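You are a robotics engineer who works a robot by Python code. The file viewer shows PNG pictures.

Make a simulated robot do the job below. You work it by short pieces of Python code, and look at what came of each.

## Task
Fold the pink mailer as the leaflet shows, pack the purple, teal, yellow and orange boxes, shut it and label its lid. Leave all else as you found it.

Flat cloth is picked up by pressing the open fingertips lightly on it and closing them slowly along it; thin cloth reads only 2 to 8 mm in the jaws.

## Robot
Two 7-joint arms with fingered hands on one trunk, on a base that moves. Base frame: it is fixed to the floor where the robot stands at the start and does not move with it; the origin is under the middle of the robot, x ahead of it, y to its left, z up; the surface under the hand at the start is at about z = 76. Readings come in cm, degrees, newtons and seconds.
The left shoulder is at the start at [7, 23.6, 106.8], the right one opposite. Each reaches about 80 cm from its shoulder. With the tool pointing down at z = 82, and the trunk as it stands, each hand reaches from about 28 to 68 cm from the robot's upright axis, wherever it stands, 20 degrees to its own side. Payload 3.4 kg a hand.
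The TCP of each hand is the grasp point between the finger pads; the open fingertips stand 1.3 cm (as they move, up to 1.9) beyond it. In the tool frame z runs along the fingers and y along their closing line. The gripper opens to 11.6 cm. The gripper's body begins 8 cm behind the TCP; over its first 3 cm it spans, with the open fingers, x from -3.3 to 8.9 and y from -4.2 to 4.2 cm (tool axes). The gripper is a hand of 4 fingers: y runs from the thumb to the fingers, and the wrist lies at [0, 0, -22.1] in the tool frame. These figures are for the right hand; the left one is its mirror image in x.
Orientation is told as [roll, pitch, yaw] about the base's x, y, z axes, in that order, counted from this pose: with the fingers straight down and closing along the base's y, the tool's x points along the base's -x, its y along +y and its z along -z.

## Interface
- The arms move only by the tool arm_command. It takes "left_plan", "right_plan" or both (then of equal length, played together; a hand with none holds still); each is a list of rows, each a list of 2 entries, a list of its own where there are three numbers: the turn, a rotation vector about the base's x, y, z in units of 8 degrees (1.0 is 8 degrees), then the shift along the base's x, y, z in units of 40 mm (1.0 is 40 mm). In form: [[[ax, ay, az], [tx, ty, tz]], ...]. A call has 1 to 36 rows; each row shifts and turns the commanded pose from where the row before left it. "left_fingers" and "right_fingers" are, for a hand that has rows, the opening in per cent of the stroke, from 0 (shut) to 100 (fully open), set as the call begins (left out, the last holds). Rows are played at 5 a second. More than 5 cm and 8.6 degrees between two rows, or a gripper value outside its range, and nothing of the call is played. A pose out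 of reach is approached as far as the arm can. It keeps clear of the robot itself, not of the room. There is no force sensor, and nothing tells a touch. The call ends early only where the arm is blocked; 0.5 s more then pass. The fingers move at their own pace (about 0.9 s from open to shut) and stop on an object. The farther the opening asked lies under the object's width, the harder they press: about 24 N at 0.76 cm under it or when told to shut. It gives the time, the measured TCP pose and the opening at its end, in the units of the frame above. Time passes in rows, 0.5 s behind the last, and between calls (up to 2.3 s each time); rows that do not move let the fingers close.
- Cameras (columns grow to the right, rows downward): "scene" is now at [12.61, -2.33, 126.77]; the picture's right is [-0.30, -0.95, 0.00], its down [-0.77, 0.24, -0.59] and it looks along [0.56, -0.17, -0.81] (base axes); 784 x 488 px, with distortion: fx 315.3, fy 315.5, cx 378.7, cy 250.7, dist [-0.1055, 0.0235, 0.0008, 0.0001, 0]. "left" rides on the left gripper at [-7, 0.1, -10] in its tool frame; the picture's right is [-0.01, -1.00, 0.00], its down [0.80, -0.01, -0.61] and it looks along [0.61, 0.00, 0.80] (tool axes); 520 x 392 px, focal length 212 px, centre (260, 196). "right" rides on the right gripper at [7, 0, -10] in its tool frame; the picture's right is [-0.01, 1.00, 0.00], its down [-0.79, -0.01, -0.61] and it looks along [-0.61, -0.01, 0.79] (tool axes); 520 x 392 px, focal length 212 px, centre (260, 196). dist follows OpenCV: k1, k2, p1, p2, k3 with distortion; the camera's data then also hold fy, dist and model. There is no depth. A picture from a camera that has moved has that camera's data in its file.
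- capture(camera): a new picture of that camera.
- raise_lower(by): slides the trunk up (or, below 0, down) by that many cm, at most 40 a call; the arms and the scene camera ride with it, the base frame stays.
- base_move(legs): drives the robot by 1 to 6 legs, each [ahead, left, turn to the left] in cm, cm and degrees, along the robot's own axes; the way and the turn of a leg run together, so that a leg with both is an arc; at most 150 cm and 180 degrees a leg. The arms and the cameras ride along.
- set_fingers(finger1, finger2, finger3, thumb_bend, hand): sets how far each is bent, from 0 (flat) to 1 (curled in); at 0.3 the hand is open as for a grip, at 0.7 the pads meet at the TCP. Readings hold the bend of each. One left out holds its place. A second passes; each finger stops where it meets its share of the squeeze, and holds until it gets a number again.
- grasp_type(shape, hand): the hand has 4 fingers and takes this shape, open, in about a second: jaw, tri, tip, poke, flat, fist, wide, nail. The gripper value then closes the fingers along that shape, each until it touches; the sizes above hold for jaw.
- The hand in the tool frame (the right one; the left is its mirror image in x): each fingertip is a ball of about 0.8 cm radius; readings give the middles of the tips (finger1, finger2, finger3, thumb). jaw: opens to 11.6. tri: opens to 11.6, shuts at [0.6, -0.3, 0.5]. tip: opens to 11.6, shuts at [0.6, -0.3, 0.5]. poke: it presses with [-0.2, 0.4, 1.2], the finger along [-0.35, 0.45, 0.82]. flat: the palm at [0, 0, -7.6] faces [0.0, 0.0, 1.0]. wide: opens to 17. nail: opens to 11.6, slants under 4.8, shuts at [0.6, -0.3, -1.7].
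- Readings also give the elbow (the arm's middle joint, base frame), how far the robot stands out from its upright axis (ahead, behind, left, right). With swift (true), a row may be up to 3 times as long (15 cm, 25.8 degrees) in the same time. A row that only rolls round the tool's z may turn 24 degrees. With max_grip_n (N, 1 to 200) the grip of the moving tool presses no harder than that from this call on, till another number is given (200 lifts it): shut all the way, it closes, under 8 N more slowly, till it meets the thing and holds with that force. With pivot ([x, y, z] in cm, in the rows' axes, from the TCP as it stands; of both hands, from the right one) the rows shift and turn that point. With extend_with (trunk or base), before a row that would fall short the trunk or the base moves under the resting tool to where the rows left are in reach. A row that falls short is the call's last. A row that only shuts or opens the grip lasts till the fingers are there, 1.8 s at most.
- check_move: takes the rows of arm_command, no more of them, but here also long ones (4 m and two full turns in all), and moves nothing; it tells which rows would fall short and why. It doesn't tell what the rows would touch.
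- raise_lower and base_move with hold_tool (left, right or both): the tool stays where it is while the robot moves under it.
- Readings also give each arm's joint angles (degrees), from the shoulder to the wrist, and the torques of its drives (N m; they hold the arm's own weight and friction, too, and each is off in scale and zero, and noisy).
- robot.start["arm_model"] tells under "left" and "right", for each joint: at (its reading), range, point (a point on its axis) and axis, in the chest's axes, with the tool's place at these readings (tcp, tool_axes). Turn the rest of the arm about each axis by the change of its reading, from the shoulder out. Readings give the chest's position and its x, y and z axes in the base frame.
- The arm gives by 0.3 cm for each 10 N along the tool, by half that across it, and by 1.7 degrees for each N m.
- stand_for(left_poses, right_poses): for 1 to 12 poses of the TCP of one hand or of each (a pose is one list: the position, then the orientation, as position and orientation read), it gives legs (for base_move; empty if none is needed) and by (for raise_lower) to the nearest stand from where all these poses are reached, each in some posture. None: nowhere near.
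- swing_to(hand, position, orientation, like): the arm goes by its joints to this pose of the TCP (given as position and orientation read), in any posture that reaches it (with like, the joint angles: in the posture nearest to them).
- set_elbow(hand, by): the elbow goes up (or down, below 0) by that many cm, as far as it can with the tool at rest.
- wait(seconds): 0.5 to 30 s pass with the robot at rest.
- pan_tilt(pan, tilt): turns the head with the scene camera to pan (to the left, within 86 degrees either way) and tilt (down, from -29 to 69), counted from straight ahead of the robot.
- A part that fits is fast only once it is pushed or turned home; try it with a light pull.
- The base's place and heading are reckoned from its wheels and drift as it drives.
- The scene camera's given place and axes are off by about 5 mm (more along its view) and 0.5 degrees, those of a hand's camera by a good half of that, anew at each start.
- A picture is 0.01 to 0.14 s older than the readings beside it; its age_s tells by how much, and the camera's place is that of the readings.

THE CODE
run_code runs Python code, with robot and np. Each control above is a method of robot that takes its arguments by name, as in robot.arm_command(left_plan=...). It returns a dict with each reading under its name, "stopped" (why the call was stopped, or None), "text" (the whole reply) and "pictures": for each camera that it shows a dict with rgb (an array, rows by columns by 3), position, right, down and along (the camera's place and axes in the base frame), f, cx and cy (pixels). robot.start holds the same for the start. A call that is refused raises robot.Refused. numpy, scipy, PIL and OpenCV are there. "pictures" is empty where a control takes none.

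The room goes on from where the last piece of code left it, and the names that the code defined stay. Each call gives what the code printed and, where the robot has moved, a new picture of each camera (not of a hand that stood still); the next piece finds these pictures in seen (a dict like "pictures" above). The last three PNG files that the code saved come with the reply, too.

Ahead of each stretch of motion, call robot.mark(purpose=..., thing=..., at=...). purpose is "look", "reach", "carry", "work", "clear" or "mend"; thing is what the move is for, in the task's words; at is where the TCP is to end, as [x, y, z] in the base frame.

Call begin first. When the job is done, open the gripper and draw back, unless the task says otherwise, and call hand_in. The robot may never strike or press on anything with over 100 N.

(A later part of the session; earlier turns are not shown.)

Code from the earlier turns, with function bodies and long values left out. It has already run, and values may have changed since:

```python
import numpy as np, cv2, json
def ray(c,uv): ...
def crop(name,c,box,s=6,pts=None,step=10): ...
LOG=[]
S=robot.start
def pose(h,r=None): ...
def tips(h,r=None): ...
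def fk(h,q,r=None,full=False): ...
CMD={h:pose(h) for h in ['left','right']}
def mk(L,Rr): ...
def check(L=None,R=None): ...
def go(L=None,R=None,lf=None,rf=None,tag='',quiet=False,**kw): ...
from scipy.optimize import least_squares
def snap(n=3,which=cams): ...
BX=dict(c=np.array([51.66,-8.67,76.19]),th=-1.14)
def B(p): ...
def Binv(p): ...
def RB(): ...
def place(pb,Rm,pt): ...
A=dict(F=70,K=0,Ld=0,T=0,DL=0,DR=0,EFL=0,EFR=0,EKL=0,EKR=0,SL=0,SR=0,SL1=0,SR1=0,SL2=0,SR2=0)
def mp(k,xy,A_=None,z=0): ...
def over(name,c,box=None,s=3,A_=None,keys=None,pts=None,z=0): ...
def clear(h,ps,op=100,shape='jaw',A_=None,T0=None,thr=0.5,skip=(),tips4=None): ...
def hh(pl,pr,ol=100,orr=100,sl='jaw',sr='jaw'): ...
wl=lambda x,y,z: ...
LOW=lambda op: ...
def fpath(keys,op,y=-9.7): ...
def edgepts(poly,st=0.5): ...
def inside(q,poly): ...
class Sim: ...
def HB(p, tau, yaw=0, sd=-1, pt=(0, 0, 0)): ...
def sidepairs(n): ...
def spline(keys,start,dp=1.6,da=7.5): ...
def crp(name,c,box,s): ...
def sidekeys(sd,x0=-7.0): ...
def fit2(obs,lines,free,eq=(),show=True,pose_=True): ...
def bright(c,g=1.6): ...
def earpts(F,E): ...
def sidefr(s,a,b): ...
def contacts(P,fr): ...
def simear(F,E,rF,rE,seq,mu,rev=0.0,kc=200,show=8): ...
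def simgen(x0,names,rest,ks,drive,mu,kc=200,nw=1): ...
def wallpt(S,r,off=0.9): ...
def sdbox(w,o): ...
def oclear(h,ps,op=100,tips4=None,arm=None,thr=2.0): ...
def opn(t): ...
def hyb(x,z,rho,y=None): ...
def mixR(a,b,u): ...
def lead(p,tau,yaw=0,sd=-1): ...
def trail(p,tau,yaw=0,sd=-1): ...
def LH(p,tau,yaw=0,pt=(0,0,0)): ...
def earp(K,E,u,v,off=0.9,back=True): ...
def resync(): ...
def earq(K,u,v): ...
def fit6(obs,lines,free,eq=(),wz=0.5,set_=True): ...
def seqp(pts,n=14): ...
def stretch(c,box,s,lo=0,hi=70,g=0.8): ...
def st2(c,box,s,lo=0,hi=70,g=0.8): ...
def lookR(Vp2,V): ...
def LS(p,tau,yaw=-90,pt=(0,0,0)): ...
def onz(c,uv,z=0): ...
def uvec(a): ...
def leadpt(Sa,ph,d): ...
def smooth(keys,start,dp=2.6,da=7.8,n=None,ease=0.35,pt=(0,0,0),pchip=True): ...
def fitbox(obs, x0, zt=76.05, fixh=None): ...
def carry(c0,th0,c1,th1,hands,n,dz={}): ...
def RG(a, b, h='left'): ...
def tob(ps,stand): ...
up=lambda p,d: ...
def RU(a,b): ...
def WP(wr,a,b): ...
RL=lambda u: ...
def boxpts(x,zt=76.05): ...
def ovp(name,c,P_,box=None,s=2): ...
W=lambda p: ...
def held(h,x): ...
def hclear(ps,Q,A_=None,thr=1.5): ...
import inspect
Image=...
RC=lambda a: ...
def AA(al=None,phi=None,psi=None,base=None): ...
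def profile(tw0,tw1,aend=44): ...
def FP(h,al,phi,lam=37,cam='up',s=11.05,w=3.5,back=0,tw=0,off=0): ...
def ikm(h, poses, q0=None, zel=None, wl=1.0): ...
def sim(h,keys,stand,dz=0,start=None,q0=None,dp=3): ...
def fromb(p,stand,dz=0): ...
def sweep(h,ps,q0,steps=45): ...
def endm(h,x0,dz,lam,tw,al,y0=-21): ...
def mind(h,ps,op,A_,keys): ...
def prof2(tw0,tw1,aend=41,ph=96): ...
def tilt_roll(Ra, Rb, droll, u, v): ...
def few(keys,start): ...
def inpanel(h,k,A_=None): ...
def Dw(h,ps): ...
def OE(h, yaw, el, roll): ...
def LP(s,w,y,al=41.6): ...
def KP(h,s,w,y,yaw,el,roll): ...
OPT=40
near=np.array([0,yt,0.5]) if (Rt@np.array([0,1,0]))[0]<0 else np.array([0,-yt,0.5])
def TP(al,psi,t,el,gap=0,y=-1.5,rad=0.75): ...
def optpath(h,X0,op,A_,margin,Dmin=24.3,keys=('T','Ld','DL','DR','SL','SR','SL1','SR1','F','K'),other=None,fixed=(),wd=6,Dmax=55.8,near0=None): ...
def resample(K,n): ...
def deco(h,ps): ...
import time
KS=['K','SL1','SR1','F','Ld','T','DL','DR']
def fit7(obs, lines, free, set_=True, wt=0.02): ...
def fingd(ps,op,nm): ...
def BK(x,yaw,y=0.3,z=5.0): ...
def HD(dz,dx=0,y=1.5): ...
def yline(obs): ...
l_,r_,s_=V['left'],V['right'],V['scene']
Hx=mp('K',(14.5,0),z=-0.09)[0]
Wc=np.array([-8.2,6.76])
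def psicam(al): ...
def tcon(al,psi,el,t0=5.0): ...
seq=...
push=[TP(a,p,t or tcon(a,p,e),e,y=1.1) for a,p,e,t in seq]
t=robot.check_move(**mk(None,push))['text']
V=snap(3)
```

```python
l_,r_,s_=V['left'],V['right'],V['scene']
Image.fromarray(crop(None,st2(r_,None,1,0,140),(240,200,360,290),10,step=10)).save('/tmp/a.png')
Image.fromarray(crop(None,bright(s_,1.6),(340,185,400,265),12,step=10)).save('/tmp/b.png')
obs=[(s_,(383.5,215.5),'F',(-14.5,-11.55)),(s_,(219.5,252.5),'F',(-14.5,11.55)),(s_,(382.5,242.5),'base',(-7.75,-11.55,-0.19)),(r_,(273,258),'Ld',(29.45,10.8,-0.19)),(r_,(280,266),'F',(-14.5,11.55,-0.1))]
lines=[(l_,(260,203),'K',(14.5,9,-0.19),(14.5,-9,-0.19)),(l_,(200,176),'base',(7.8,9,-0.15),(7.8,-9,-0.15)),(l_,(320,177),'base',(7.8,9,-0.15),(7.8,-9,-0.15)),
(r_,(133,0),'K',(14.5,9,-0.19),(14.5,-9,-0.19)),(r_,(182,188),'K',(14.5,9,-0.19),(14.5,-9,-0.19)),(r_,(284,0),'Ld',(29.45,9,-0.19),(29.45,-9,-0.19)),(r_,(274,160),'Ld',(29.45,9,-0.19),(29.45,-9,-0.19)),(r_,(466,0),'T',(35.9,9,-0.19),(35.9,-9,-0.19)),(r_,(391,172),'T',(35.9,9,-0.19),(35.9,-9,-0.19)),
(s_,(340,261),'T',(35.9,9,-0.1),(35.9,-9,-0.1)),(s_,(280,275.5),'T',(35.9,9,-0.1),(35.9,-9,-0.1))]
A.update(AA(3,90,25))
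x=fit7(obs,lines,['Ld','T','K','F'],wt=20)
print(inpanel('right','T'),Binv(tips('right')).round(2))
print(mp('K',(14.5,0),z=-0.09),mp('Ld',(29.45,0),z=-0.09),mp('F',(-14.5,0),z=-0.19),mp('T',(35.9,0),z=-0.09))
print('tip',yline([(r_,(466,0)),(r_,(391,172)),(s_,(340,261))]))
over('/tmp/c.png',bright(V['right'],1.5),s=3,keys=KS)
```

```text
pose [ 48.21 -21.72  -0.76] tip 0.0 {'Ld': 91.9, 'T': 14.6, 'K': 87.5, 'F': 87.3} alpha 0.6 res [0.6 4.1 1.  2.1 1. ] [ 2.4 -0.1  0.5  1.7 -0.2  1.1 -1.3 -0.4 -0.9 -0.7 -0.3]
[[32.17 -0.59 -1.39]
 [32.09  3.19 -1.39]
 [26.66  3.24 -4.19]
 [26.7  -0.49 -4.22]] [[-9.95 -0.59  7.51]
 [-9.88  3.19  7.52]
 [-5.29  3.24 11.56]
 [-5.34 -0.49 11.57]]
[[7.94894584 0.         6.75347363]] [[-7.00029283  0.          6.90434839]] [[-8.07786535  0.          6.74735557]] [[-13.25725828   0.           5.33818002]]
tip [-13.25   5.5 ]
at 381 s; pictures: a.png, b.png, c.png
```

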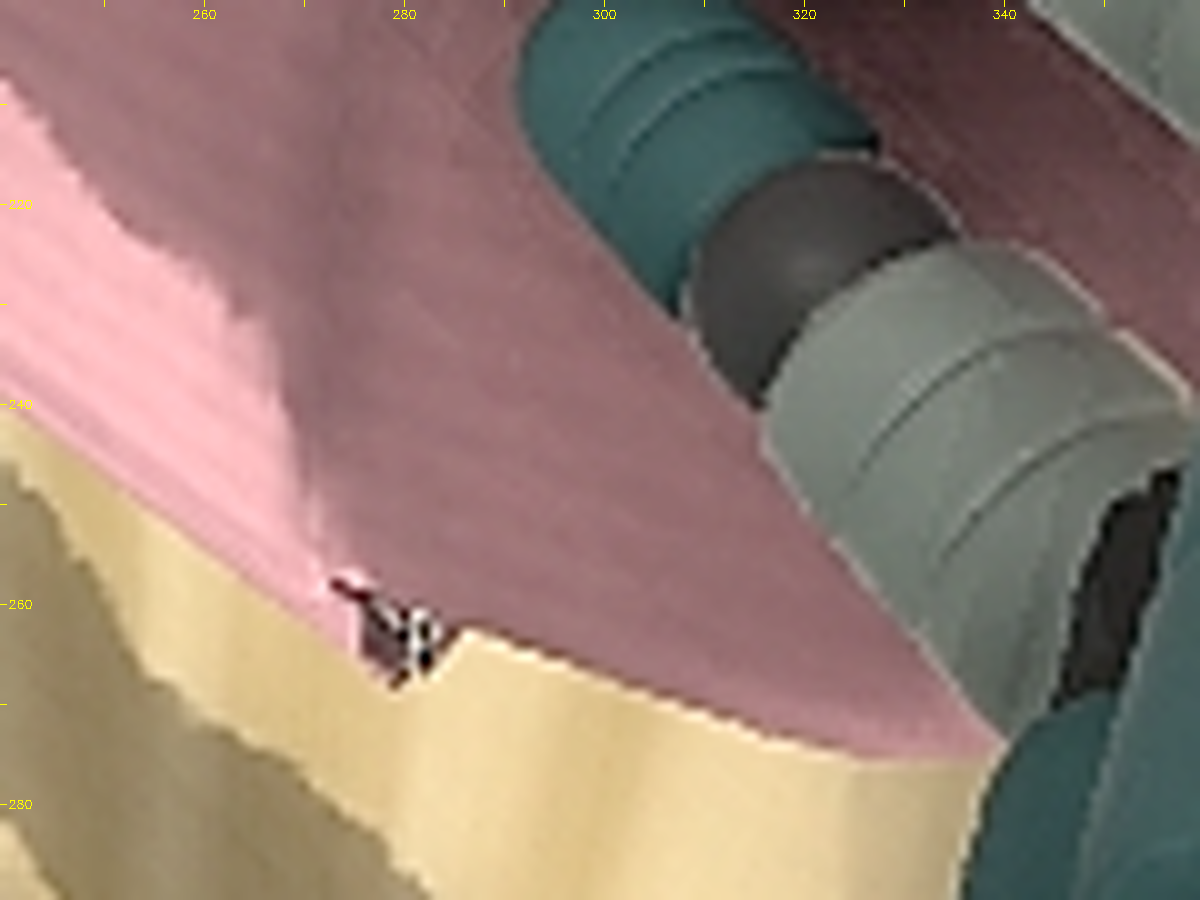

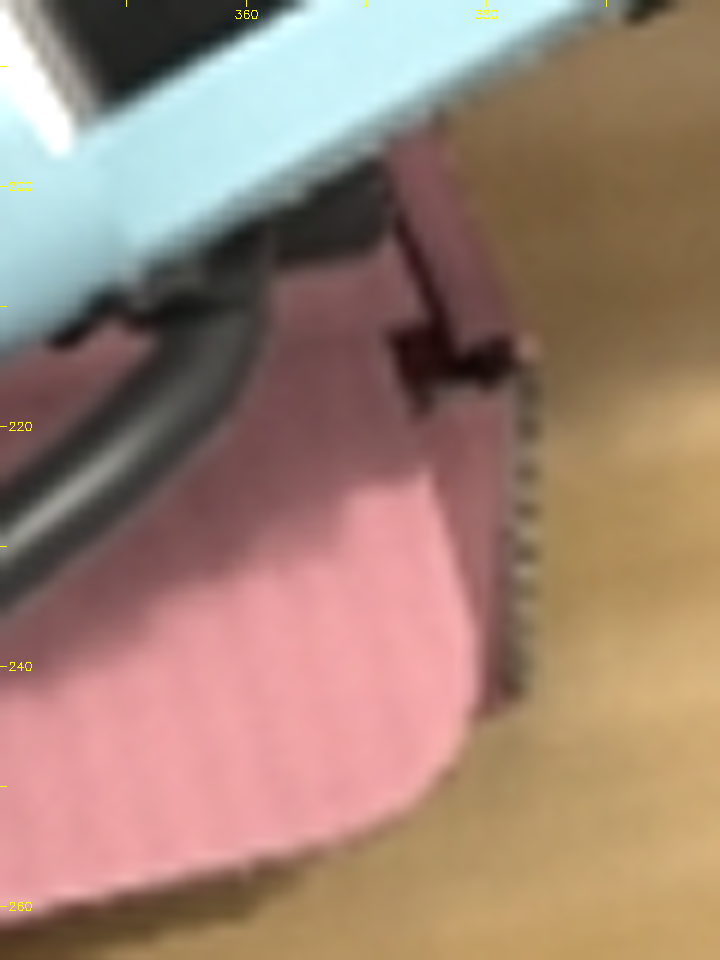

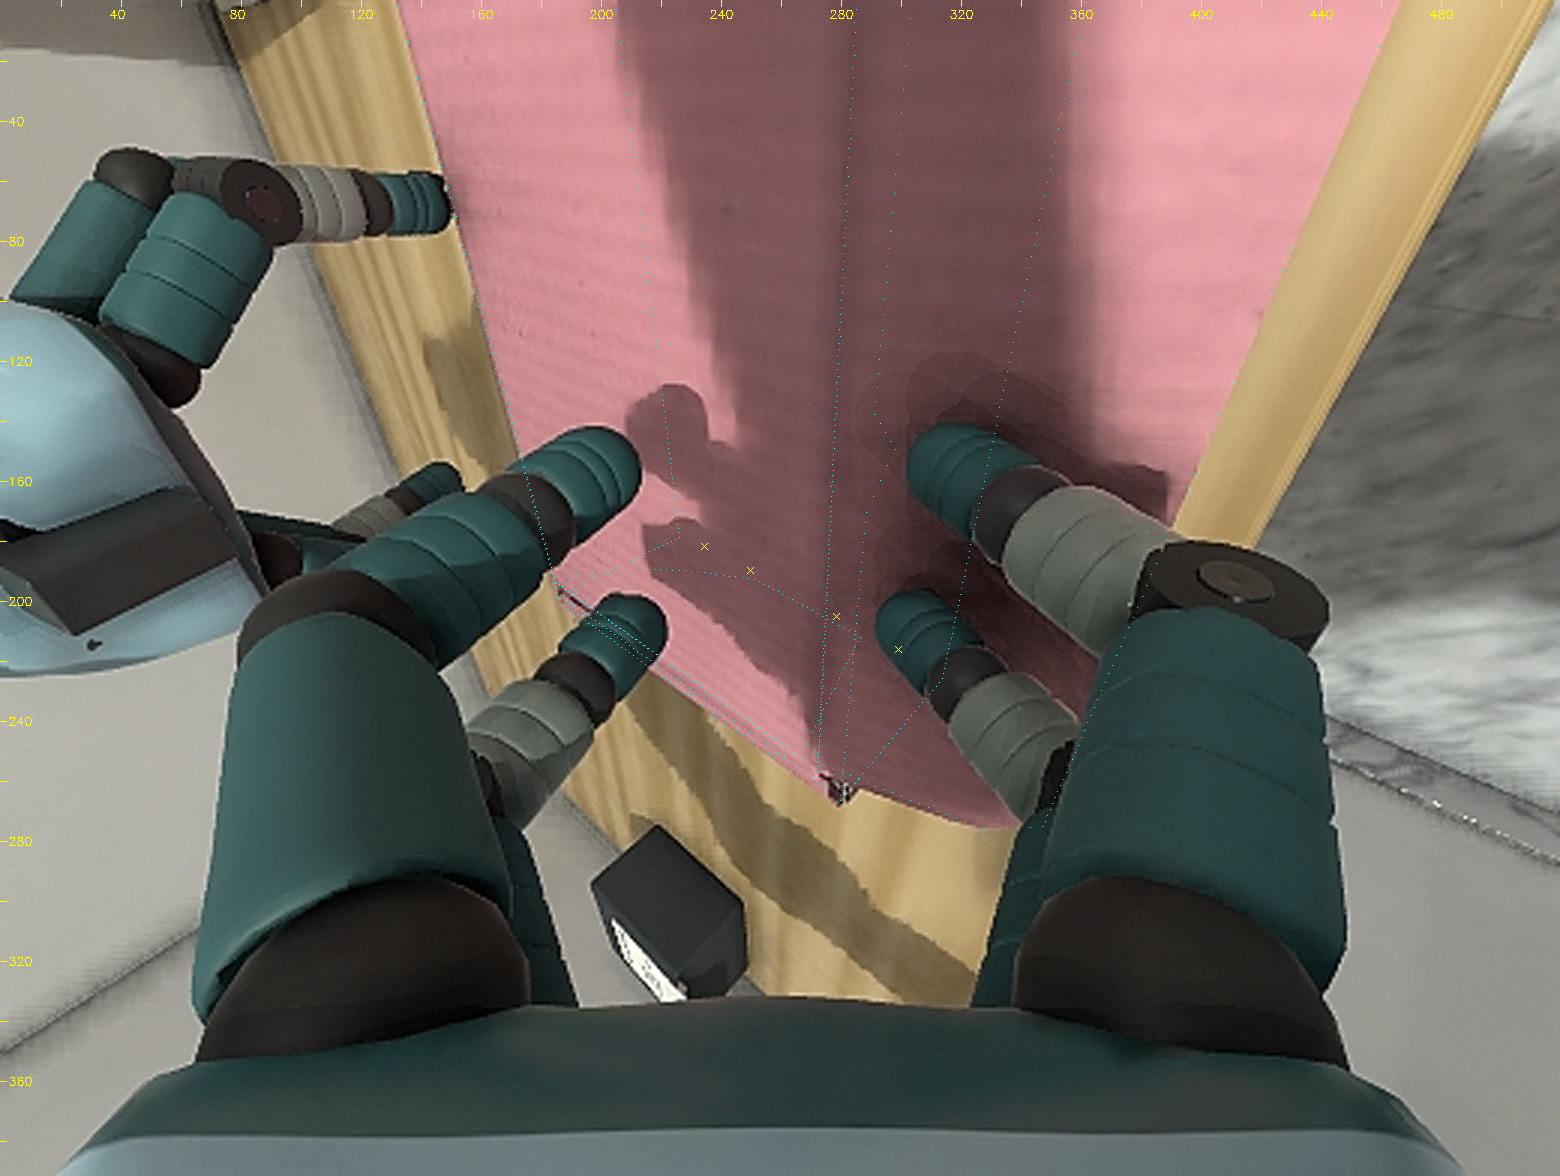

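```python
import math
def qsim(path,mu=1.0,muw=0.5,k=0.9,tauL=10,tfr=16,xw0=-8.1,xw1=-7.6,ks=22,rb=0.8,rest=14.6,al=0.6,H=(7.95,6.75),sub=150):
    L,TT=14.95,6.45; a=math.radians(al); ps=math.radians(rest); bx,bz,el0=path[0]; st=0;sw=0;sa=0; xw=xw0; tprev=None;t0prev=None; out=[]; relprev=None
    KC=300;KT=150
    for (x0,z0,e0),(x1,z1,e1) in zip(path[:-1],path[1:]):
        for i in range(1,sub*8+1):
            u=min(1,i/(sub*7)); cx,cz,e=x0+(x1-x0)*u,z0+(z1-z0)*u,math.radians(e0+(e1-e0)*u)
            Cx,Cz=H[0]-L*math.cos(a),H[1]+L*math.sin(a); g=a-ps; tx,tz=-math.cos(g),math.sin(g); nx,nz=math.sin(g),math.cos(g)
            t=(bx-Cx)*tx+(bz-Cz)*tz; o=(bx-Cx)*nx+(bz-Cz)*nz; Fx=Fz=0; Ma=Mp=0; Fn=Ft=0
            tc=min(t,TT); d=math.hypot(t-tc,o)
            if d<rb+0.1 and o>-0.5:
                ux,uz=(bx-Cx-tc*tx)/d,(bz-Cz-tc*tz)/d; Fn=KC*(rb+0.1-d)
                phi=math.atan2(t-tc,o); arc=tc+(rb+0.1)*phi; rel=ps-a+e
                if tprev is not None: st+=(arc-tprev)+rb*(rel-relprev)
                tprev=arc; relprev=rel; lim=mu*Fn/KT; st=max(-lim,min(lim,st)); Ft=KT*st
                vx,vz=-uz,ux
                Fx,Fz=-Fn*ux+Ft*vx,-Fn*uz+Ft*vz; px,pz=Cx+tc*tx+0.1*ux,Cz+tc*tz+0.1*uz
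                Mp+=(px-Cx)*Fz-(pz-Cz)*Fx; Ma-=(px-H[0])*Fz-(pz-H[1])*Fx
            else: tprev=None; st=0
            t0=(xw-Cx)*tx+(6.75-Cz)*tz; o0=(xw-Cx)*nx+(6.75-Cz)*nz; N=0; wx=0
            if 0<t0<TT and -0.1<o0<0.6:
                N=KC*(o0+0.1)
                if t0prev is not None: sw+=t0-t0prev
                t0prev=t0; lim=muw*N/KT; sw=max(-lim,min(lim,sw)); wx,wz=N*nx+KT*sw*tx,N*nz+KT*sw*tz
                Mp+=(xw-Cx)*wz-(6.75-Cz)*wx; Ma-=(xw-H[0])*wz-(6.75-H[1])*wx
            else: t0prev=None; sw=0
            rest=max(rest,0.6*(math.degrees(ps)-24)); tT=k*(math.degrees(ps)-rest)
            sa=max(-tfr/3000,min(tfr/3000,sa))
            # generalised coordinates: a and g=a-ps
            Qp=Mp-tT; Qa=Ma+tauL-3000*sa
            dg=-Qp/25000; da=(Qa+Qp)/160000
            a+=da; sa+=da; ps+=da-dg
            bx+=(ks*(cx-bx)-Fx)/900; bz+=(ks*(cz-bz)-Fz)/900
            xw=min(xw1,max(xw0,xw+(-wx-6-8*(xw-xw0))/900))
        out.append((math.degrees(a),math.degrees(ps),t,math.hypot(Fx,Fz),Fx,N,xw,Cx+TT*tx,Cz+TT*tz))
    return np.array(out)
def padxz(al,psi,t,bias=0,H=(7.95,6.75),rb=0.8):
    a,g=np.radians(al),np.radians(al-psi); return np.array(H)+14.95*np.array([-np.cos(a),np.sin(a)])+t*np.array([-np.cos(g),np.sin(g)])+(rb+0.1-bias)*np.array([np.sin(g),np.cos(g)])
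def psic(al,xw=-7.7):
    c=np.array([7.95-14.95*np.cos(np.radians(al)),6.75+14.95*np.sin(np.radians(al))]); d=np.array([xw,6.75])-c; return al+np.degrees(np.arctan2(-d[1],-d[0])-np.arcsin(0.1/np.linalg.norm(d)))
print([(a,round(psic(a),0),round(psic(a,-8.1),0)) for a in (1,2,3,4,5,6,8,10,12,14,17,20,23)])
old=[tuple(padxz(a,p,t or tcon(a,p,e),0.05,H=(8.08,6.75)))+(e,) for a,p,e,t in seq[2:]]
for mu in (0.8,1.0,1.5): print(mu,qsim(old,mu=mu,rest=1,al=2.5)[:,:4].round(0).tolist())
```

```text
[(1, np.float64(14.0), np.float64(9.0)), (2, np.float64(32.0), np.float64(23.0)), (3, np.float64(45.0), np.float64(34.0)), (4, np.float64(54.0), np.float64(43.0)), (5, np.float64(61.0), np.float64(50.0)), (6, np.float64(66.0), np.float64(56.0)), (8, np.float64(73.0), np.float64(65.0)), (10, np.float64(78.0), np.float64(71.0)), (12, np.float64(82.0), np.float64(76.0)), (14, np.float64(85.0), np.float64(79.0)), (17, np.float64(89.0), np.float64(84.0)), (20, np.float64(92.0), np.float64(88.0)), (23, np.float64(94.0), np.float64(91.0))]
0.8 [[2.0, 7.0, 5.0, 2.0], [1.0, 10.0, 5.0, 2.0], [1.0, 17.0, 5.0, 5.0], [2.0, 22.0, 5.0, 8.0], [2.0, 26.0, 4.0, 10.0], [2.0, 26.0, 4.0, 11.0], [2.0, 21.0, 3.0, 9.0], [1.0, 12.0, 3.0, 4.0]]
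1.0 [[2.0, 7.0, 5.0, 2.0], [1.0, 10.0, 5.0, 2.0], [1.0, 17.0, 5.0, 5.0], [2.0, 22.0, 5.0, 8.0], [2.0, 27.0, 4.0, 11.0], [2.0, 27.0, 4.0, 12.0], [2.0, 21.0, 3.0, 10.0], [1.0, 12.0, 3.0, 4.0]]
1.5 [[2.0, 7.0, 5.0, 2.0], [1.0, 10.0, 5.0, 2.0], [1.0, 17.0, 5.0, 5.0], [2.0, 22.0, 5.0, 8.0], [2.0, 27.0, 4.0, 12.0], [2.0, 29.0, 4.0, 13.0], [2.0, 24.0, 4.0, 11.0], [1.0, 13.0, 3.0, 4.0]]
at 381 s; pictures: none, as the robot has not moved
```

```python
def feats(h,r):
    q=np.array(r[h+'_joint angles'],float); p,Rt,pts,axs=fk(h,q,r,True); g=np.array([0,0,1.0])
    Pn=[pts[3],pts[5],pts[5]+Rt[:,2]*10,pts[5]+Rt[:,0]*10]
    F=np.zeros((7,4))
    for j in range(7):
        m=lambda P_: axs[j]@np.cross(P_-pts[j],g)/100
        F[j]=[m(pts[3]) if j<3 else 0, m(pts[5]) if j<4 else 0, axs[j]@np.cross(Rt[:,2],g)/10, axs[j]@np.cross(Rt[:,0],g)/10]
    return F,p,Rt,pts,axs
GM={}
RS=[[e for e in l if isinstance(e,dict)][0] for l in LOG]
for h in ('left','right'):
    Fs=np.array([feats(h,r)[0] for r in RS]); Ts=np.array([r[h+'_joint torques'] for r in RS]); sg=np.array([.4,.4,.3,.3,.08,.08,.04])
    f=lambda x: (((Fs@x[:4])*x[4:11]+x[11:18]-Ts)/sg).ravel()
    x=least_squares(lambda x: np.r_[f(x),(x[4:11]-1)*30,x[11:]/sg*0.5],np.r_[10,15,10,0,np.ones(7),np.zeros(7)],loss='cauchy').x; GM[h]=x
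    print(h,x.round(2),np.median(np.abs(f(x).reshape(-1,7))*sg,axis=0).round(2))
def force(h,r=None,pt=(0,0,0.5)):
    r=r or S; F,p,Rt,pts,axs=feats(h,r); x=GM[h]; res=(np.array(r[h+'_joint torques'])-x[11:])/x[4:11]-F@x[:4]
    c=p+Rt@np.array(pt,float); J=np.array([np.cross(a,c-o)/100 for o,a in zip(pts,axs)]); w=1/np.array([.5,.5,.4,.4,.1,.1,.06])
    return np.linalg.lstsq(J*w[:,None],res*w,rcond=None)[0].round(1)
for l,r in zip(LOG[-12:],RS[-12:]): print([e for e in l if isinstance(e,str)],'R',force('right',r,near),'L',force('left',r,(1.9,0,.5)))
```

```text
left [ 2.175e+01  1.653e+01  8.060e+00 -1.400e-01  9.900e-01  1.010e+00  1.000e+00  1.000e+00  1.000e+00  9.900e-01  1.000e+00 -1.080e+00  2.700e-01 -8.000e-02 -3.400e-01  8.000e-02 -2.000e-02  4.000e-02] [0.75 0.4  0.54 0.28 0.1  0.11 0.03]
right [ 2.121e+01  1.674e+01  8.320e+00  2.800e-01  9.700e-01  1.010e+00  1.010e+00  1.000e+00  1.000e+00  1.000e+00  1.000e+00 -1.030e+00  1.500e-01  3.600e-01  1.500e+00 -0.000e+00  1.100e-01 -2.000e-02] [0.39 0.43 0.28 0.24 0.08 0.07 0.02]
['cage flaps'] R [ 0.9 -0.6  0.1] L [0.5 1.  0.2]
['roll flaps'] R [-0.4  1.3 -0.8] L [ 0.8 -1.7 -0.3]
['lid down'] R [ 2.1  2.1 -1.4] L [ 1.2 -2.  -1.4]
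['right to tuck'] R [-0.   0.6 -0.4] L [ 0.4 -0.4 -1.1]
['start tuck'] R [-1.2 -1.  -3.6] L [1.4 1.4 4.5]
['left release'] R [-0.5 -0.3 -1.2] L [ 0.9 -0.3  0.2]
['left behind box'] R [-0.8  0.3 -0.7] L [0.5 0.5 0.2]
['back the box'] R [-1.1 -0.2 -0.9] L [-0.  -0.1 -0.2]
['fold tuck 60'] R [ 0.8  0.3 -1.9] L [0.1 0.2 0.6]
['left over hinge'] R [-0.  -0.  -0.6] L [-0.2  0.4  1.2]
['hold hinge'] R [ 0.1 -0.1 -0.4] L [-1.2 -0.1 -9.1]
['fold tuck over wall'] R [ 3.1  0.1 -2.6] L [-0.3 -0.1 -7.8]
at 381 s; pictures: none, as the robot has not moved
```

```python
def tipxz(al,psi,H=(7.95,6.75)):
    a,g=np.radians(al),np.radians(al-psi); return np.array(H)+14.95*np.array([-np.cos(a),np.sin(a)])+6.45*np.array([-np.cos(g),np.sin(g)])
def edge(al,psi,el,d=0.9): return tipxz(al,psi)+d*np.array([-np.cos(np.radians(el)),np.sin(np.radians(el))])
def mkpath(kind):
    if kind==0: E_=[(1.6,22,80,.7),(2.6,33,55,.7),(3.6,42,25,.65),(5,50,0,.65),(8,58,-12,.65),(12,66,-15,.7),(17,73,-15,.7),(22,80,-15,.7),(27,88,-15,.7)]
    if kind==1: E_=[(1.6,22,80,.7),(2.8,35,58,.7),(4,46,35,.65),(5.5,54,12,.6),(8,62,-5,.6),(12,69,-12,.65),(17,76,-15,.7),(22,82,-15,.7),(27,88,-15,.7)]
    if kind==2: E_=[(1.6,22,80,.7),(2.2,29,50,.7),(3,35,15,.6),(4.5,42,-8,.55),(8,52,-15,.6),(12,61,-15,.65),(17,71,-15,.7),(22,80,-15,.7),(27,88,-15,.7)]
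    return [(-9.9,7.5,48)]+[tuple(edge(*e))+(min(58,52+3*i),) for i,e in enumerate(E_)]
for kind in (0,1,2):
    P_=mkpath(kind); print('kind',kind,np.round(P_,1)[:,:2].tolist())
    for mu in (0.6,1.5):
        row=[]
        for dx,dz in ((0,0),(.3,0),(-.3,0),(0,.3),(0,-.3)):
            o=qsim([(x+dx,z+dz,e) for x,z,e in P_],mu=mu,k=0.8,rest=6,al=1.5,sub=60); row.append('a%.0f p%.0f t%.1f F%.0f'%(o[-1,0],o[-1,1],o[-1,2],o[:,3].max()))
        print('   mu',mu,row)
```

```text
kind 0 [[-9.9, 7.5], [-13.2, 5.6], [-12.9, 4.7], [-12.6, 4.0], [-12.2, 3.5], [-11.6, 3.8], [-11.1, 4.5], [-10.6, 5.6], [-10.0, 6.7], [-9.2, 7.7]]
   mu 0.6 ['a3 p23 t2.0 F8', 'a3 p26 t1.7 F9', 'a3 p22 t2.3 F7', 'a3 p20 t2.0 F8', 'a3 p28 t2.1 F8']
   mu 1.5 ['a17 p74 t4.8 F14', 'a20 p82 t5.3 F15', 'a5 p29 t2.5 F13', 'a4 p26 t2.1 F14', 'a20 p81 t5.6 F14']
kind 1 [[-9.9, 7.5], [-13.2, 5.6], [-12.8, 4.6], [-12.3, 3.8], [-11.8, 3.5], [-11.2, 3.6], [-10.8, 4.3], [-10.3, 5.4], [-9.8, 6.6], [-9.2, 7.7]]
   mu 0.6 ['a3 p27 t2.0 F8', 'a3 p29 t1.7 F9', 'a3 p24 t2.3 F8', 'a3 p23 t1.9 F8', 'a3 p31 t2.1 F8']
   mu 1.5 ['a20 p79 t5.4 F15', 'a19 p81 t5.1 F16', 'a19 p74 t5.3 F14', 'a19 p76 t5.0 F15', 'a20 p81 t5.6 F15']
kind 2 [[-9.9, 7.5], [-13.2, 5.6], [-13.2, 5.0], [-13.0, 4.3], [-12.6, 3.9], [-12.1, 4.2], [-11.5, 4.8], [-10.8, 5.7], [-10.0, 6.7], [-9.2, 7.7]]
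   mu 0.6 ['a3 p20 t2.0 F7', 'a3 p23 t1.7 F8', 'a25 p83 t6.7 F10', 'a3 p16 t2.0 F7', 'a3 p28 t2.1 F9']
   mu 1.5 ['a4 p27 t2.2 F12', 'a4 p32 t2.0 F13', 'a23 p82 t6.5 F10', 'a3 p20 t2.0 F11', 'a4 p35 t2.4 F12']
at 381 s; pictures: none, as the robot has not moved
```

```python
src=inspect.getsource(qsim)
src=src.replace("def qsim(","def qsim2(").replace("t=(bx-Cx)*tx+(bz-Cz)*tz; o=(bx-Cx)*nx+(bz-Cz)*nz;",
 "lx,lz=-math.cos(e+0.1),math.sin(e+0.1); sl=min(4.5,max(0,(Cx+TT*tx-bx)*lx+(Cz+TT*tz-bz)*lz)); bx0,bz0=bx,bz; bx+=sl*lx; bz+=sl*lz; t=(bx-Cx)*tx+(bz-Cz)*tz; o=(bx-Cx)*nx+(bz-Cz)*nz;")
src=src.replace("and o>-0.5:","and (o>-0.5 or t>TT):").replace("arc=tc+(rb+0.1)*phi;","arc=tc+(rb+0.1)*phi+sl;").replace("            t0=(xw-Cx)","            bx,bz=bx0,bz0\n            t0=(xw-Cx)")
exec(src)
cases=[(mu,k,dx,dz) for mu,k in ((0.55,0.9),(1.5,0.6)) for dx,dz in ((0,0),(.3,0),(-.3,0),(0,.3),(0,-.3))]
def evalp(P_,show=False):
    sc=0; row=[]
    for mu,k,dx,dz in cases:
        o=qsim2([(x+dx,z+dz,e) for x,z,e in P_],mu=mu,k=k,rest=6,al=1.5,sub=40); pk=o[:,1].max()
        sc+=max(0,82-pk)+max(0,o[:,3].max()-13)*2; row.append('a%.0f p%.0f t%.1f F%.0f'%(o[-1,0],o[-1,1],o[-1,2],o[:,3].max()))
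    if show: print(row[:5]); print(row[5:])
    return sc
tail=[(-10.7,5.0,58),(-9.9,6.3,58),(-9.2,7.5,58)]
best=None; t0=time.time()
for xa,za,xb,zb,xc,zc in [(-13.3,4.6,-13.2,3.2,-12.2,2.9),(-13.5,4.5,-13.4,3.4,-12.3,3.1),(-13.0,4.6,-12.9,3.0,-12.0,2.6),(-13.6,4.6,-13.5,3.8,-12.4,3.4),(-12.8,4.2,-12.6,2.6,-11.8,2.4),(-13.3,4.0,-12.9,2.6,-12.0,2.6),(-13.8,4.4,-13.3,3.2,-12.2,3.0)]:
    P_=[(-9.9,7.5,48),(-12.9,6.0,55),(xa,za,58),(xb,zb,58),(xc,zc,58),(-11.4,zc+0.7,58)]+tail
    print((xa,za,xb,zb,xc,zc)); print('   score',evalp(P_,True))
print(time.time()-t0)
```

```text
(-13.3, 4.6, -13.2, 3.2, -12.2, 2.9)
['a29 p74 t7.3 F18', 'a28 p83 t7.2 F13', 'a29 p61 t7.3 F22', 'a28 p79 t7.2 F15', 'a29 p68 t7.3 F20']
['a28 p80 t7.2 F11', 'a25 p90 t6.9 F13', 'a29 p69 t7.3 F17', 'a27 p86 t7.1 F11', 'a28 p75 t7.3 F14']
   score 123.72048034929253
(-13.5, 4.5, -13.4, 3.4, -12.3, 3.1)
['a29 p71 t7.3 F21', 'a28 p82 t7.2 F15', 'a29 p61 t7.3 F24', 'a29 p77 t7.3 F17', 'a29 p66 t7.3 F22']
['a28 p78 t7.3 F14', 'a26 p89 t7.1 F12', 'a29 p67 t7.3 F19', 'a28 p82 t7.2 F13', 'a29 p73 t7.3 F17']
   score 173.21074393076134
(-13.0, 4.6, -12.9, 3.0, -12.0, 2.6)
['a28 p77 t7.3 F14', 'a27 p85 t7.2 F11', 'a28 p65 t7.3 F18', 'a28 p81 t7.2 F12', 'a28 p73 t7.3 F15']
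['a27 p83 t7.2 F13', 'a24 p89 t6.6 F15', 'a28 p73 t7.3 F12', 'a25 p86 t6.7 F13', 'a27 p78 t7.2 F13']
   score 64.28131603276559
(-13.6, 4.6, -13.5, 3.8, -12.4, 3.4)
['a29 p74 t7.3 F21', 'a27 p86 t7.2 F15', 'a29 p64 t7.3 F24', 'a28 p80 t7.2 F16', 'a29 p69 t7.3 F24']
['a28 p81 t7.2 F13', 'a25 p89 t6.7 F12', 'a28 p70 t7.3 F21', 'a26 p86 t7.0 F11', 'a28 p75 t7.3 F17']
   score 153.6422010157129
(-12.8, 4.2, -12.6, 2.6, -11.8, 2.4)
['a28 p76 t7.3 F13', 'a27 p84 t7.2 F11', 'a28 p66 t7.3 F17', 'a28 p80 t7.2 F12', 'a28 p73 t7.3 F14']
['a27 p82 t7.2 F16', 'a25 p90 t6.9 F18', 'a28 p73 t7.3 F14', 'a26 p86 t6.9 F16', 'a28 p77 t7.3 F15']
   score 83.63507866421742
(-13.3, 4.0, -12.9, 2.6, -12.0, 2.6)
['a30 p67 t7.3 F18', 'a29 p79 t7.2 F14', 'a29 p56 t7.3 F24', 'a29 p74 t7.3 F15', 'a29 p61 t7.3 F21']
['a29 p75 t7.3 F13', 'a28 p85 t7.2 F15', 'a29 p64 t7.3 F16', 'a29 p80 t7.2 F13', 'a29 p70 t7.3 F14']
   score 182.29026380569235
(-13.8, 4.4, -13.3, 3.2, -12.2, 3.0)
['a30 p66 t7.3 F23', 'a29 p79 t7.2 F17', 'a29 p59 t7.3 F25', 'a30 p70 t7.3 F21', 'a29 p63 t7.3 F22']
['a30 p72 t7.3 F17', 'a28 p85 t7.2 F12', 'a29 p65 t7.3 F19', 'a29 p78 t7.3 F15', 'a29 p69 t7.3 F18']
   score 238.31554379145632
0.9097299575805664
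at 381 s; pictures: none, as the robot has not moved
```

```python
exec(src.replace("e+0.1","e+0.36"))
nearW=np.array([0,6.6,0.5])
print(Binv(CMD['right'][0]+CMD['right'][1]@nearW))
BP=[(-12.5,5.0,48.5),(-12.9,4.1,50),(-12.8,3.1,52),(-12.0,2.8,53),(-11.3,3.4,54),(-10.7,4.4,55),(-10.1,5.5,56),(-9.6,6.6,57)]
print(evalp([(-9.9,7.5,48)]+BP,True))
o=qsim2([(-9.9,7.5,48)]+BP,mu=0.8,k=0.8,rest=6,al=1.5,sub=40); print(o.round(1))
YP=1.3
def BPo(x,z,e,nr=None,y=None): return place((x,YP if y is None else y,z),OE('right',0,e,90),nearW if nr is None else nr)
push=[BPo(*b) for b in BP]
for p,r_ in zip(push,o): print(Binv(p[0]).round(1),clear('right',p,100,A_=AA(r_[0]+2,90,r_[1]),thr=1.2,skip=('T',)),hh(pose('left'),p,72,100),'D %.1f'%Dw('right',p))
check(R=push)
```

```text
[-12.34779651   1.38427244   4.97117071]
['a23 p80 t7.1 F13', 'a21 p85 t6.8 F15', 'a24 p75 t7.1 F14', 'a22 p82 t6.9 F12', 'a24 p78 t7.1 F13']
['a21 p83 t7.0 F22', 'a19 p84 t6.3 F24', 'a23 p77 t7.1 F19', 'a20 p81 t6.3 F22', 'a22 p81 t7.1 F22']
114.36536543935337
[[  1.9  25.9   5.2  14.6  -3.7  18.4  -8.  -12.9   4.6]
 [  2.6  36.2   6.4   8.7  -0.8  13.7  -7.9 -12.4   3.8]
 [  2.9  39.    7.3   4.4   4.1   7.3  -7.9 -12.2   3.7]
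 [  3.5  45.7   7.2   9.9   9.9   7.2  -7.9 -11.8   3.3]
 [  7.1  56.4   7.2  10.9  10.4   0.   -8.1 -11.1   3.7]
 [ 12.2  66.6   7.1   9.7   9.3   0.   -8.1 -10.4   4.7]
 [ 17.4  75.    7.1   8.9   8.6   0.   -8.1  -9.8   5.8]
 [ 22.3  81.1   7.1   8.3   8.1   0.   -8.1  -9.2   6.9]]
[-7.9  1.3  9.7]  block-f3tip 4.5 D 33.0
[-8.2  1.3  8.7]  block-f3tip 5.3 D 33.0
[-7.9  1.3  7.6]  block-f3tip 6.0 D 33.5
[-7.   1.3  7.2]  block-f3tip 5.8 D 34.3
[-6.3  1.3  7.7]  block-f3mid 5.0 D 35.1
[-5.6  1.3  8.6]  block-f3mid 3.9 D 36.0
[-4.9  1.3  9.6]  block-f3mid 2.8 D 36.9
[-4.3  1.3 10.6] F/f1mid_1.1 F/f1tip_0.8 F/f2mid_1.0 F/f2tip_0.7 block-f3mid 1.8 D 37.8
every row is in reach
right fingertips at the last pose, as now bent (base frame): [[41.5, -22.3, 84.8], [41.7, -18.5, 84.9], [46.7, -18.5, 88.2], [46.7, -22.2, 88.2]]
at 381 s; pictures: scene
```

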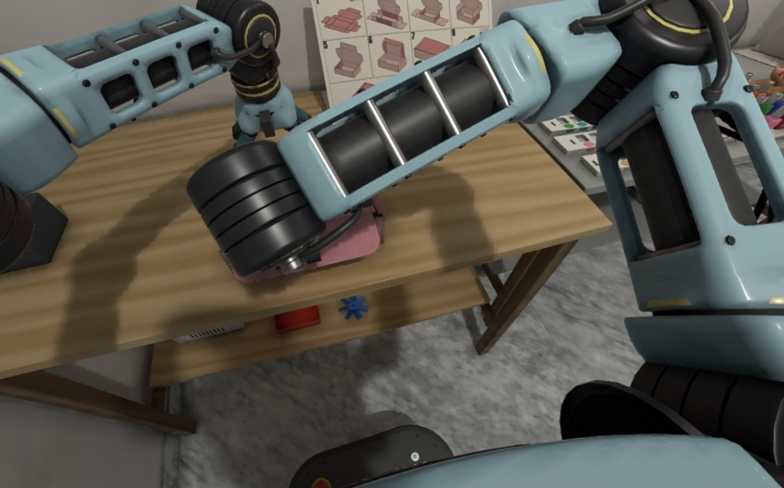

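```python
BP=[(-12.9,5.8,48.5),(-13.0,5.0,49),(-13.0,4.0,50),(-12.8,3.0,52),(-12.0,2.8,53),(-11.3,3.3,54),(-10.7,4.3,55),(-10.1,5.4,56),(-9.6,6.5,57)]
push=[BPo(*b) for b in BP]
Lh=(CMD['left'][0]+np.array([-0.05,0,-0.35]),CMD['left'][1])
robot.mark(purpose='work',thing='tuck flap of the mailer lid',at=[float(v_) for v_ in push[-1][0]])
go(L=[Lh],R=push,rf=100,tag='push tuck edge')
A.update(AA(22,90,80))
print('R',force('right',None,nearW),'L',force('left',None,(1.9,0,.5)),Binv(tips('right')).round(2),Binv(tips('left')).round(2))
V=snap(3)
over('/tmp/a.png',bright(V['scene'],1.5),box=(170,110,430,310),s=5,keys=KS)
over('/tmp/b.png',bright(V['left'],1.8),s=2,keys=KS)
over('/tmp/c.png',bright(V['right'],1.5),s=3,keys=KS)
```

```text
left p [ 57.88 -20.15  84.81] ori [-0.3, -16.0, -0.9] err [-0.   -0.11  0.74] [-0.3  0.  -0.3] open 8.22 elb [30.55, 1.74, 105.28] q [108.6, 3.4, -104.5, 56.6, -79.4, 79.0, -39.3]
right p [ 43.77 -20.47  86.81] ori [-33.3, -0.2, 89.4] err [-0.12 -0.1   0.06] [ 0.2 -0.3  0.2] open 11.51 elb [29.2, -50.62, 107.15] q [112.9, 19.4, -95.8, 111.4, -102.5, 85.4, 94.1]
R [ 2.   0.6 -1.5] L [ -2.   -0.1 -14.3] [[-9.66 -0.74  6.57]
 [-9.82  3.08  6.59]
 [ 1.39  3.15 13.82]
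 [ 1.29 -0.55 13.88]] [[11.65  6.7   8.58]
 [ 8.01  6.68  7.65]
 [ 7.93 -3.3   7.58]
 [11.43 -3.19  8.78]]
at 385 s; pictures: scene, right, a.png, b.png, c.png
```

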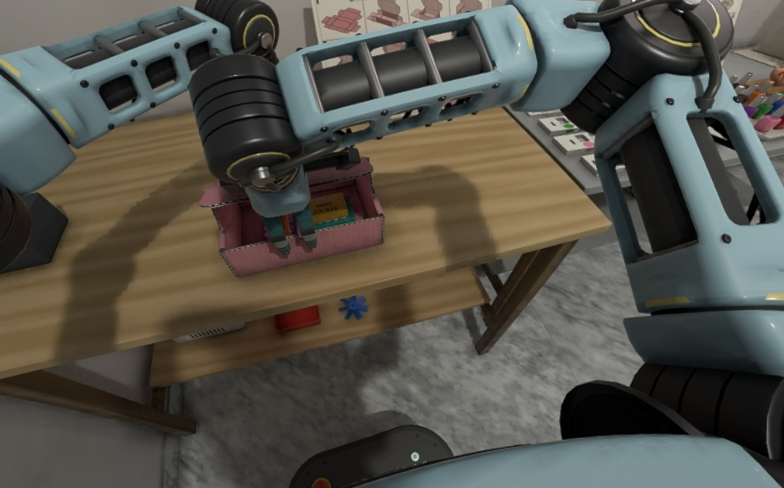

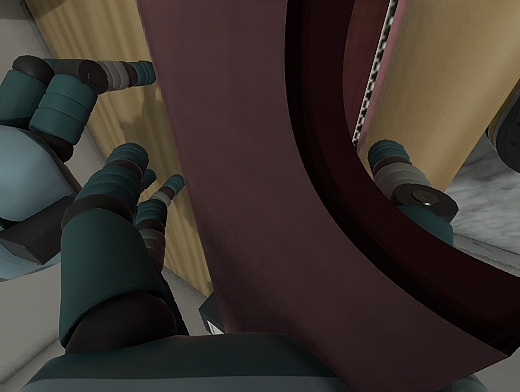

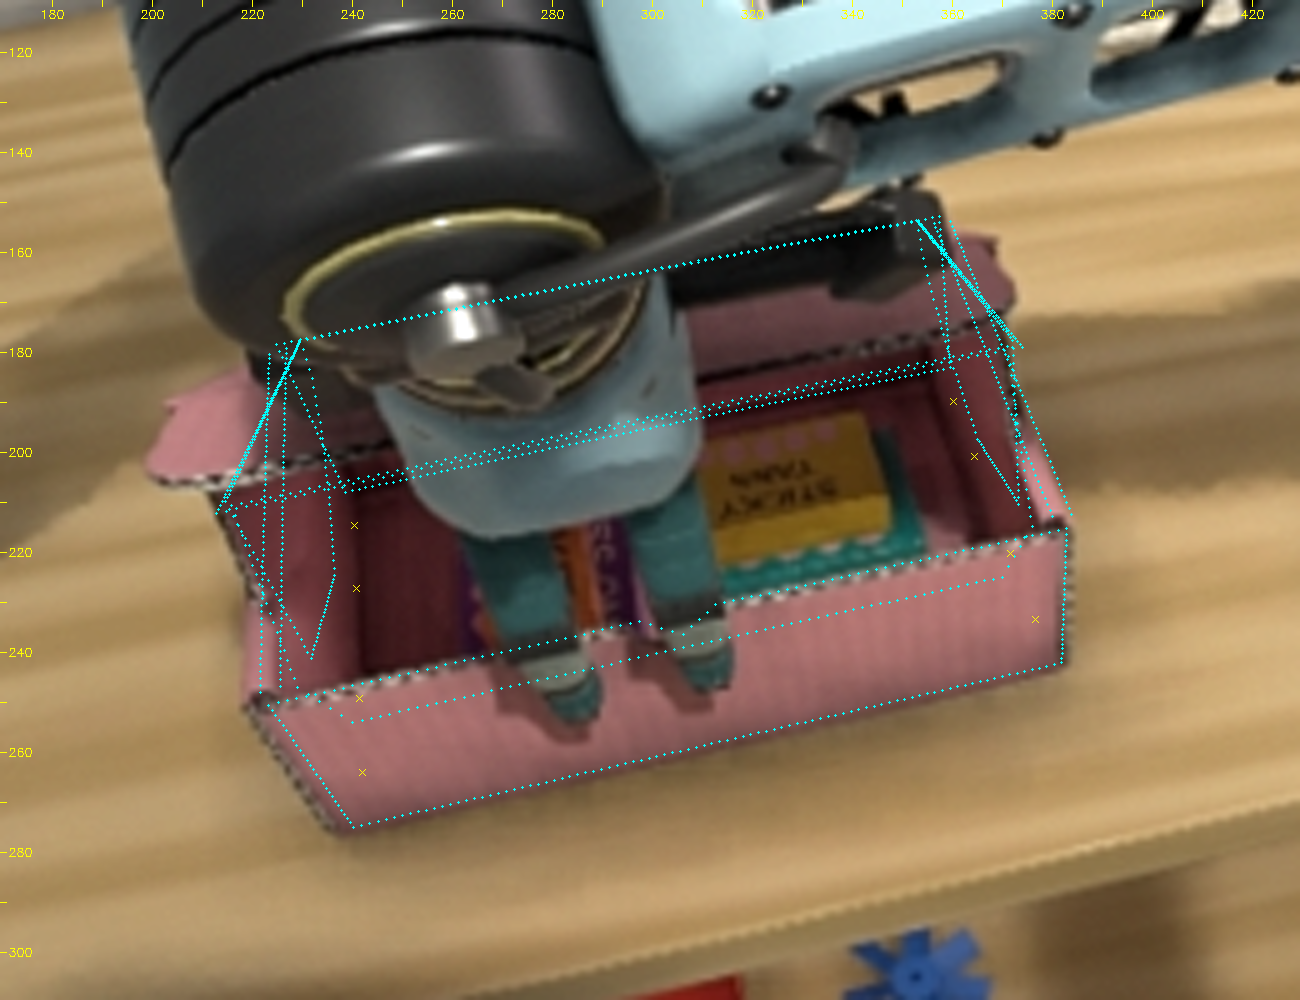

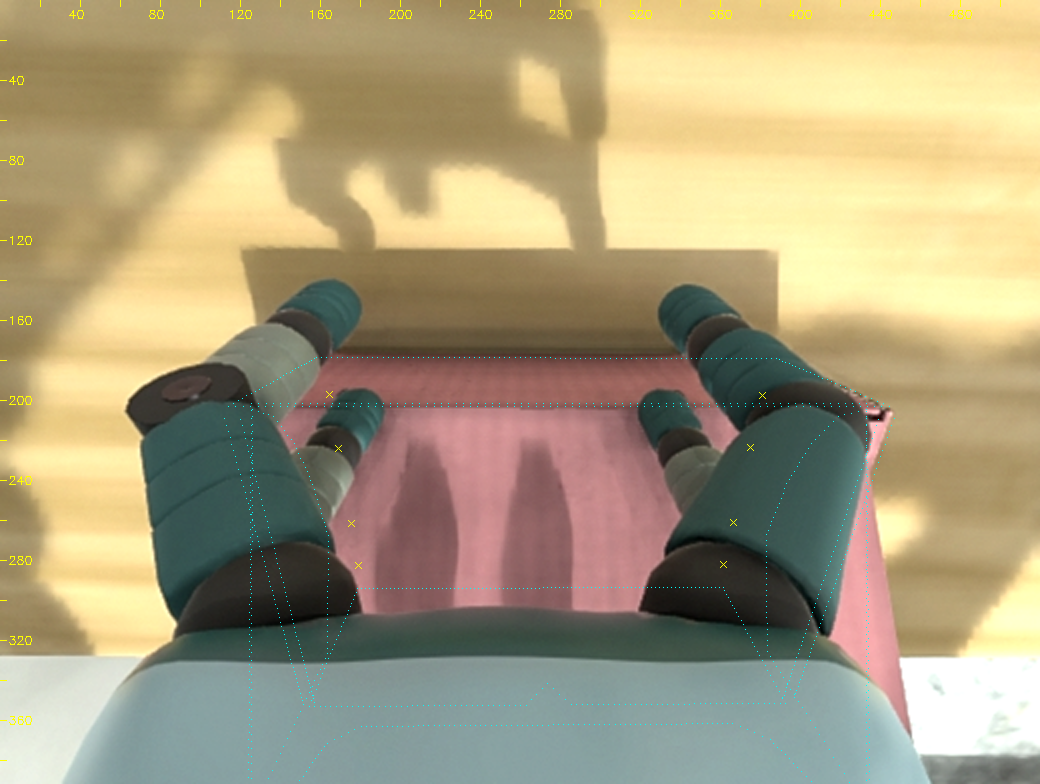

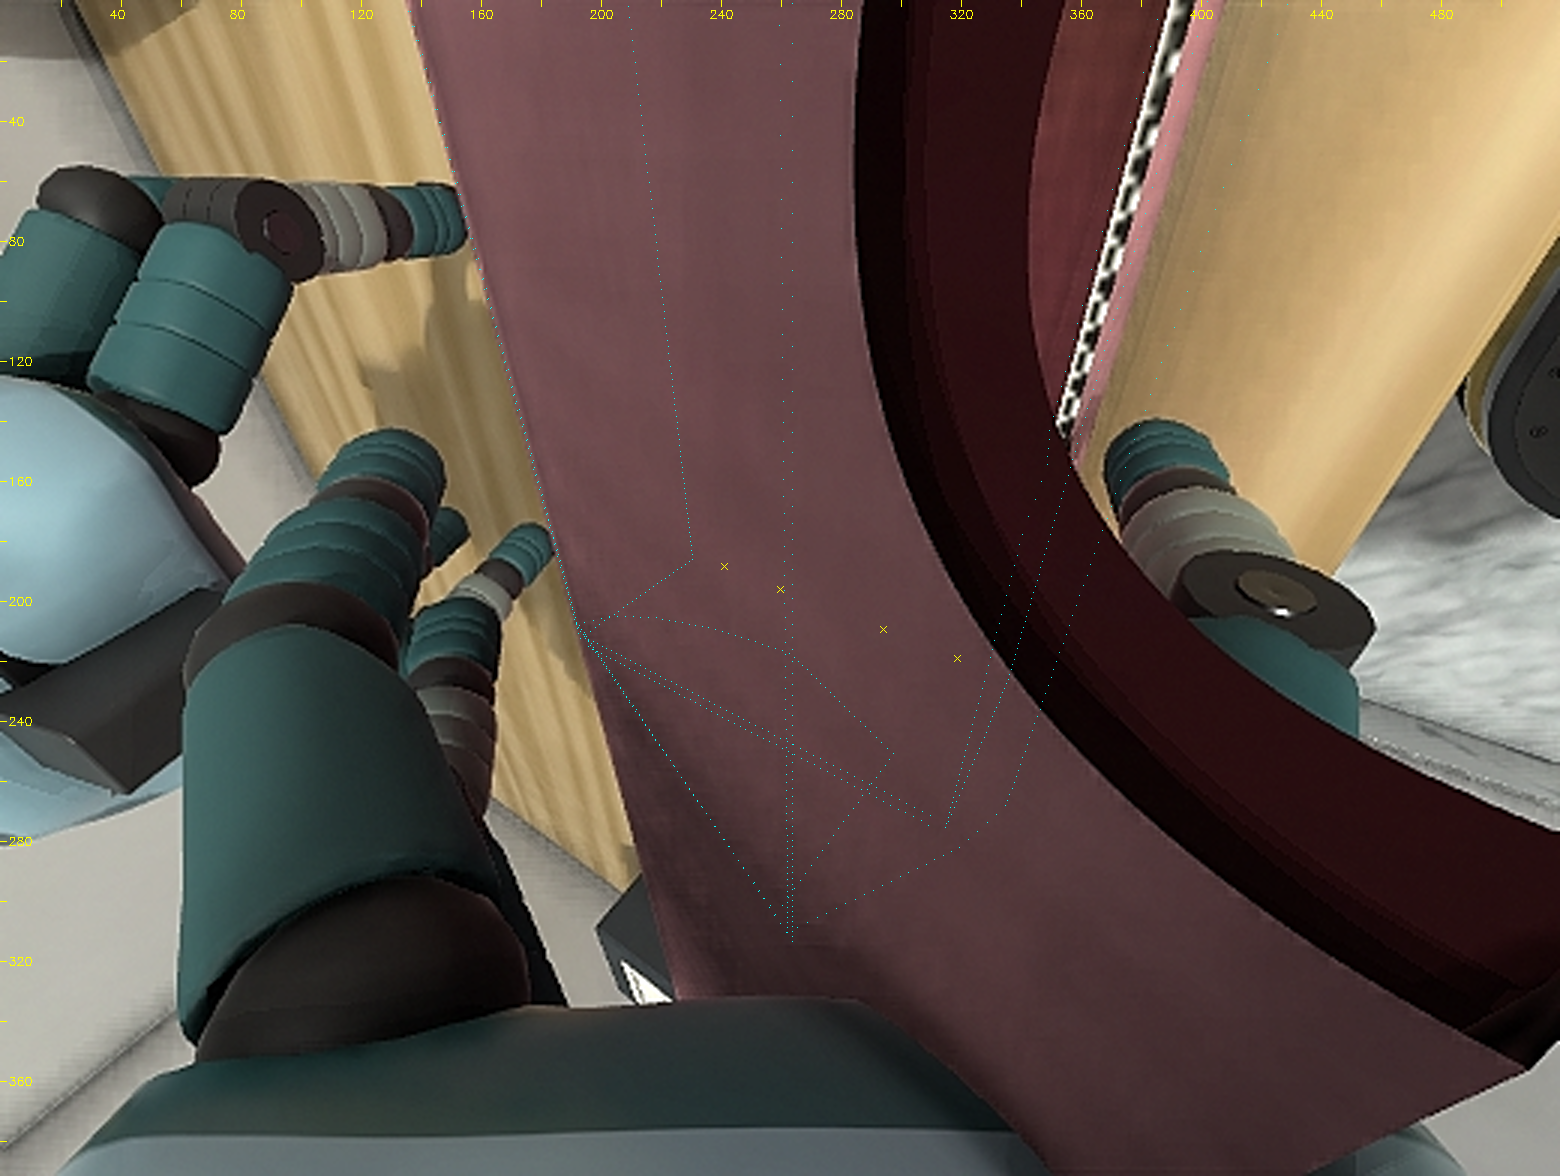

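```python
l_,r_,s_=V['left'],V['right'],V['scene']
obs=[(s_,(383,215),'F',(-14.5,-11.55)),(s_,(219.5,251.5),'F',(-14.5,11.55)),(s_,(382.5,242),'base',(-7.75,-11.55,-0.19)),(s_,(237.5,276),'base',(-7.75,11.55,-0.19)),(s_,(203,190),'Ld',(29.45,10.8,-0.19)),(s_,(368.5,157),'Ld',(29.45,-10.8,-0.19))]
lines=[(l_,(260,203),'K',(14.5,9,-0.19),(14.5,-9,-0.19)),(l_,(200,176),'base',(7.8,9,-0.15),(7.8,-9,-0.15)),(l_,(320,177),'base',(7.8,9,-0.15),(7.8,-9,-0.15)),
(r_,(136,0),'K',(14.5,9,-0.19),(14.5,-9,-0.19)),(r_,(184,175),'K',(14.5,9,-0.19),(14.5,-9,-0.19)),(r_,(394,0),'F',(-14.5,9,-0.09),(-14.5,-9,-0.09)),(r_,(355,142),'F',(-14.5,9,-0.09),(-14.5,-9,-0.09)),
(s_,(340,178.5),'T',(35.9,9,-0.1),(35.9,-9,-0.1)),(s_,(222,203.5),'T',(35.9,9,-0.1),(35.9,-9,-0.1)),(l_,(451,340),'Ld',(14.5,-10.8,-0.19),(29.45,-10.8,-0.19))]
A.update(AA(32,90,18))
x=fit7(obs,lines,['Ld','T','K','F'],wt=20)
print(mp('K',(14.5,0),z=-0.09),mp('Ld',(29.45,0),z=-0.09),mp('F',(-14.5,0),z=-0.19),mp('T',(35.9,0),z=-0.09))
p,R_=pose('right'); print('tip in tool',((B(mp('T',(35.9,1.2),z=-0.09))-p)@R_).round(2),clear('right',pose('right'),100,thr=0.5))
over('/tmp/a.png',bright(V['scene'],1.5),box=(170,110,430,310),s=5,keys=KS)
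```

```text
pose [ 48.18 -21.44  -0.77] tip -0.0 {'Ld': 57.4, 'T': 10.6, 'K': 89.2, 'F': 86.3} alpha 33.4 res [2.2 1.7 2.7 1.5 1.  0.7] [-0.2 -0.1  0.6  0.4  0.9  0.   0.3 -0.3  0.4  1.1]
[[7.73976681 0.         6.75941179]] [[-4.74158676  0.         14.98852554]] [[-8.19659723  0.          6.73888948]] [[-10.68888713   0.          17.48494663]]
tip in tool [[-0.33  1.44 -9.22]] T/f1prox^0.2 T/f2prox^0.2 T/palm_-1.2 T/neck_0.3 T/cam_-0.0
at 385 s; pictures: a.png
```

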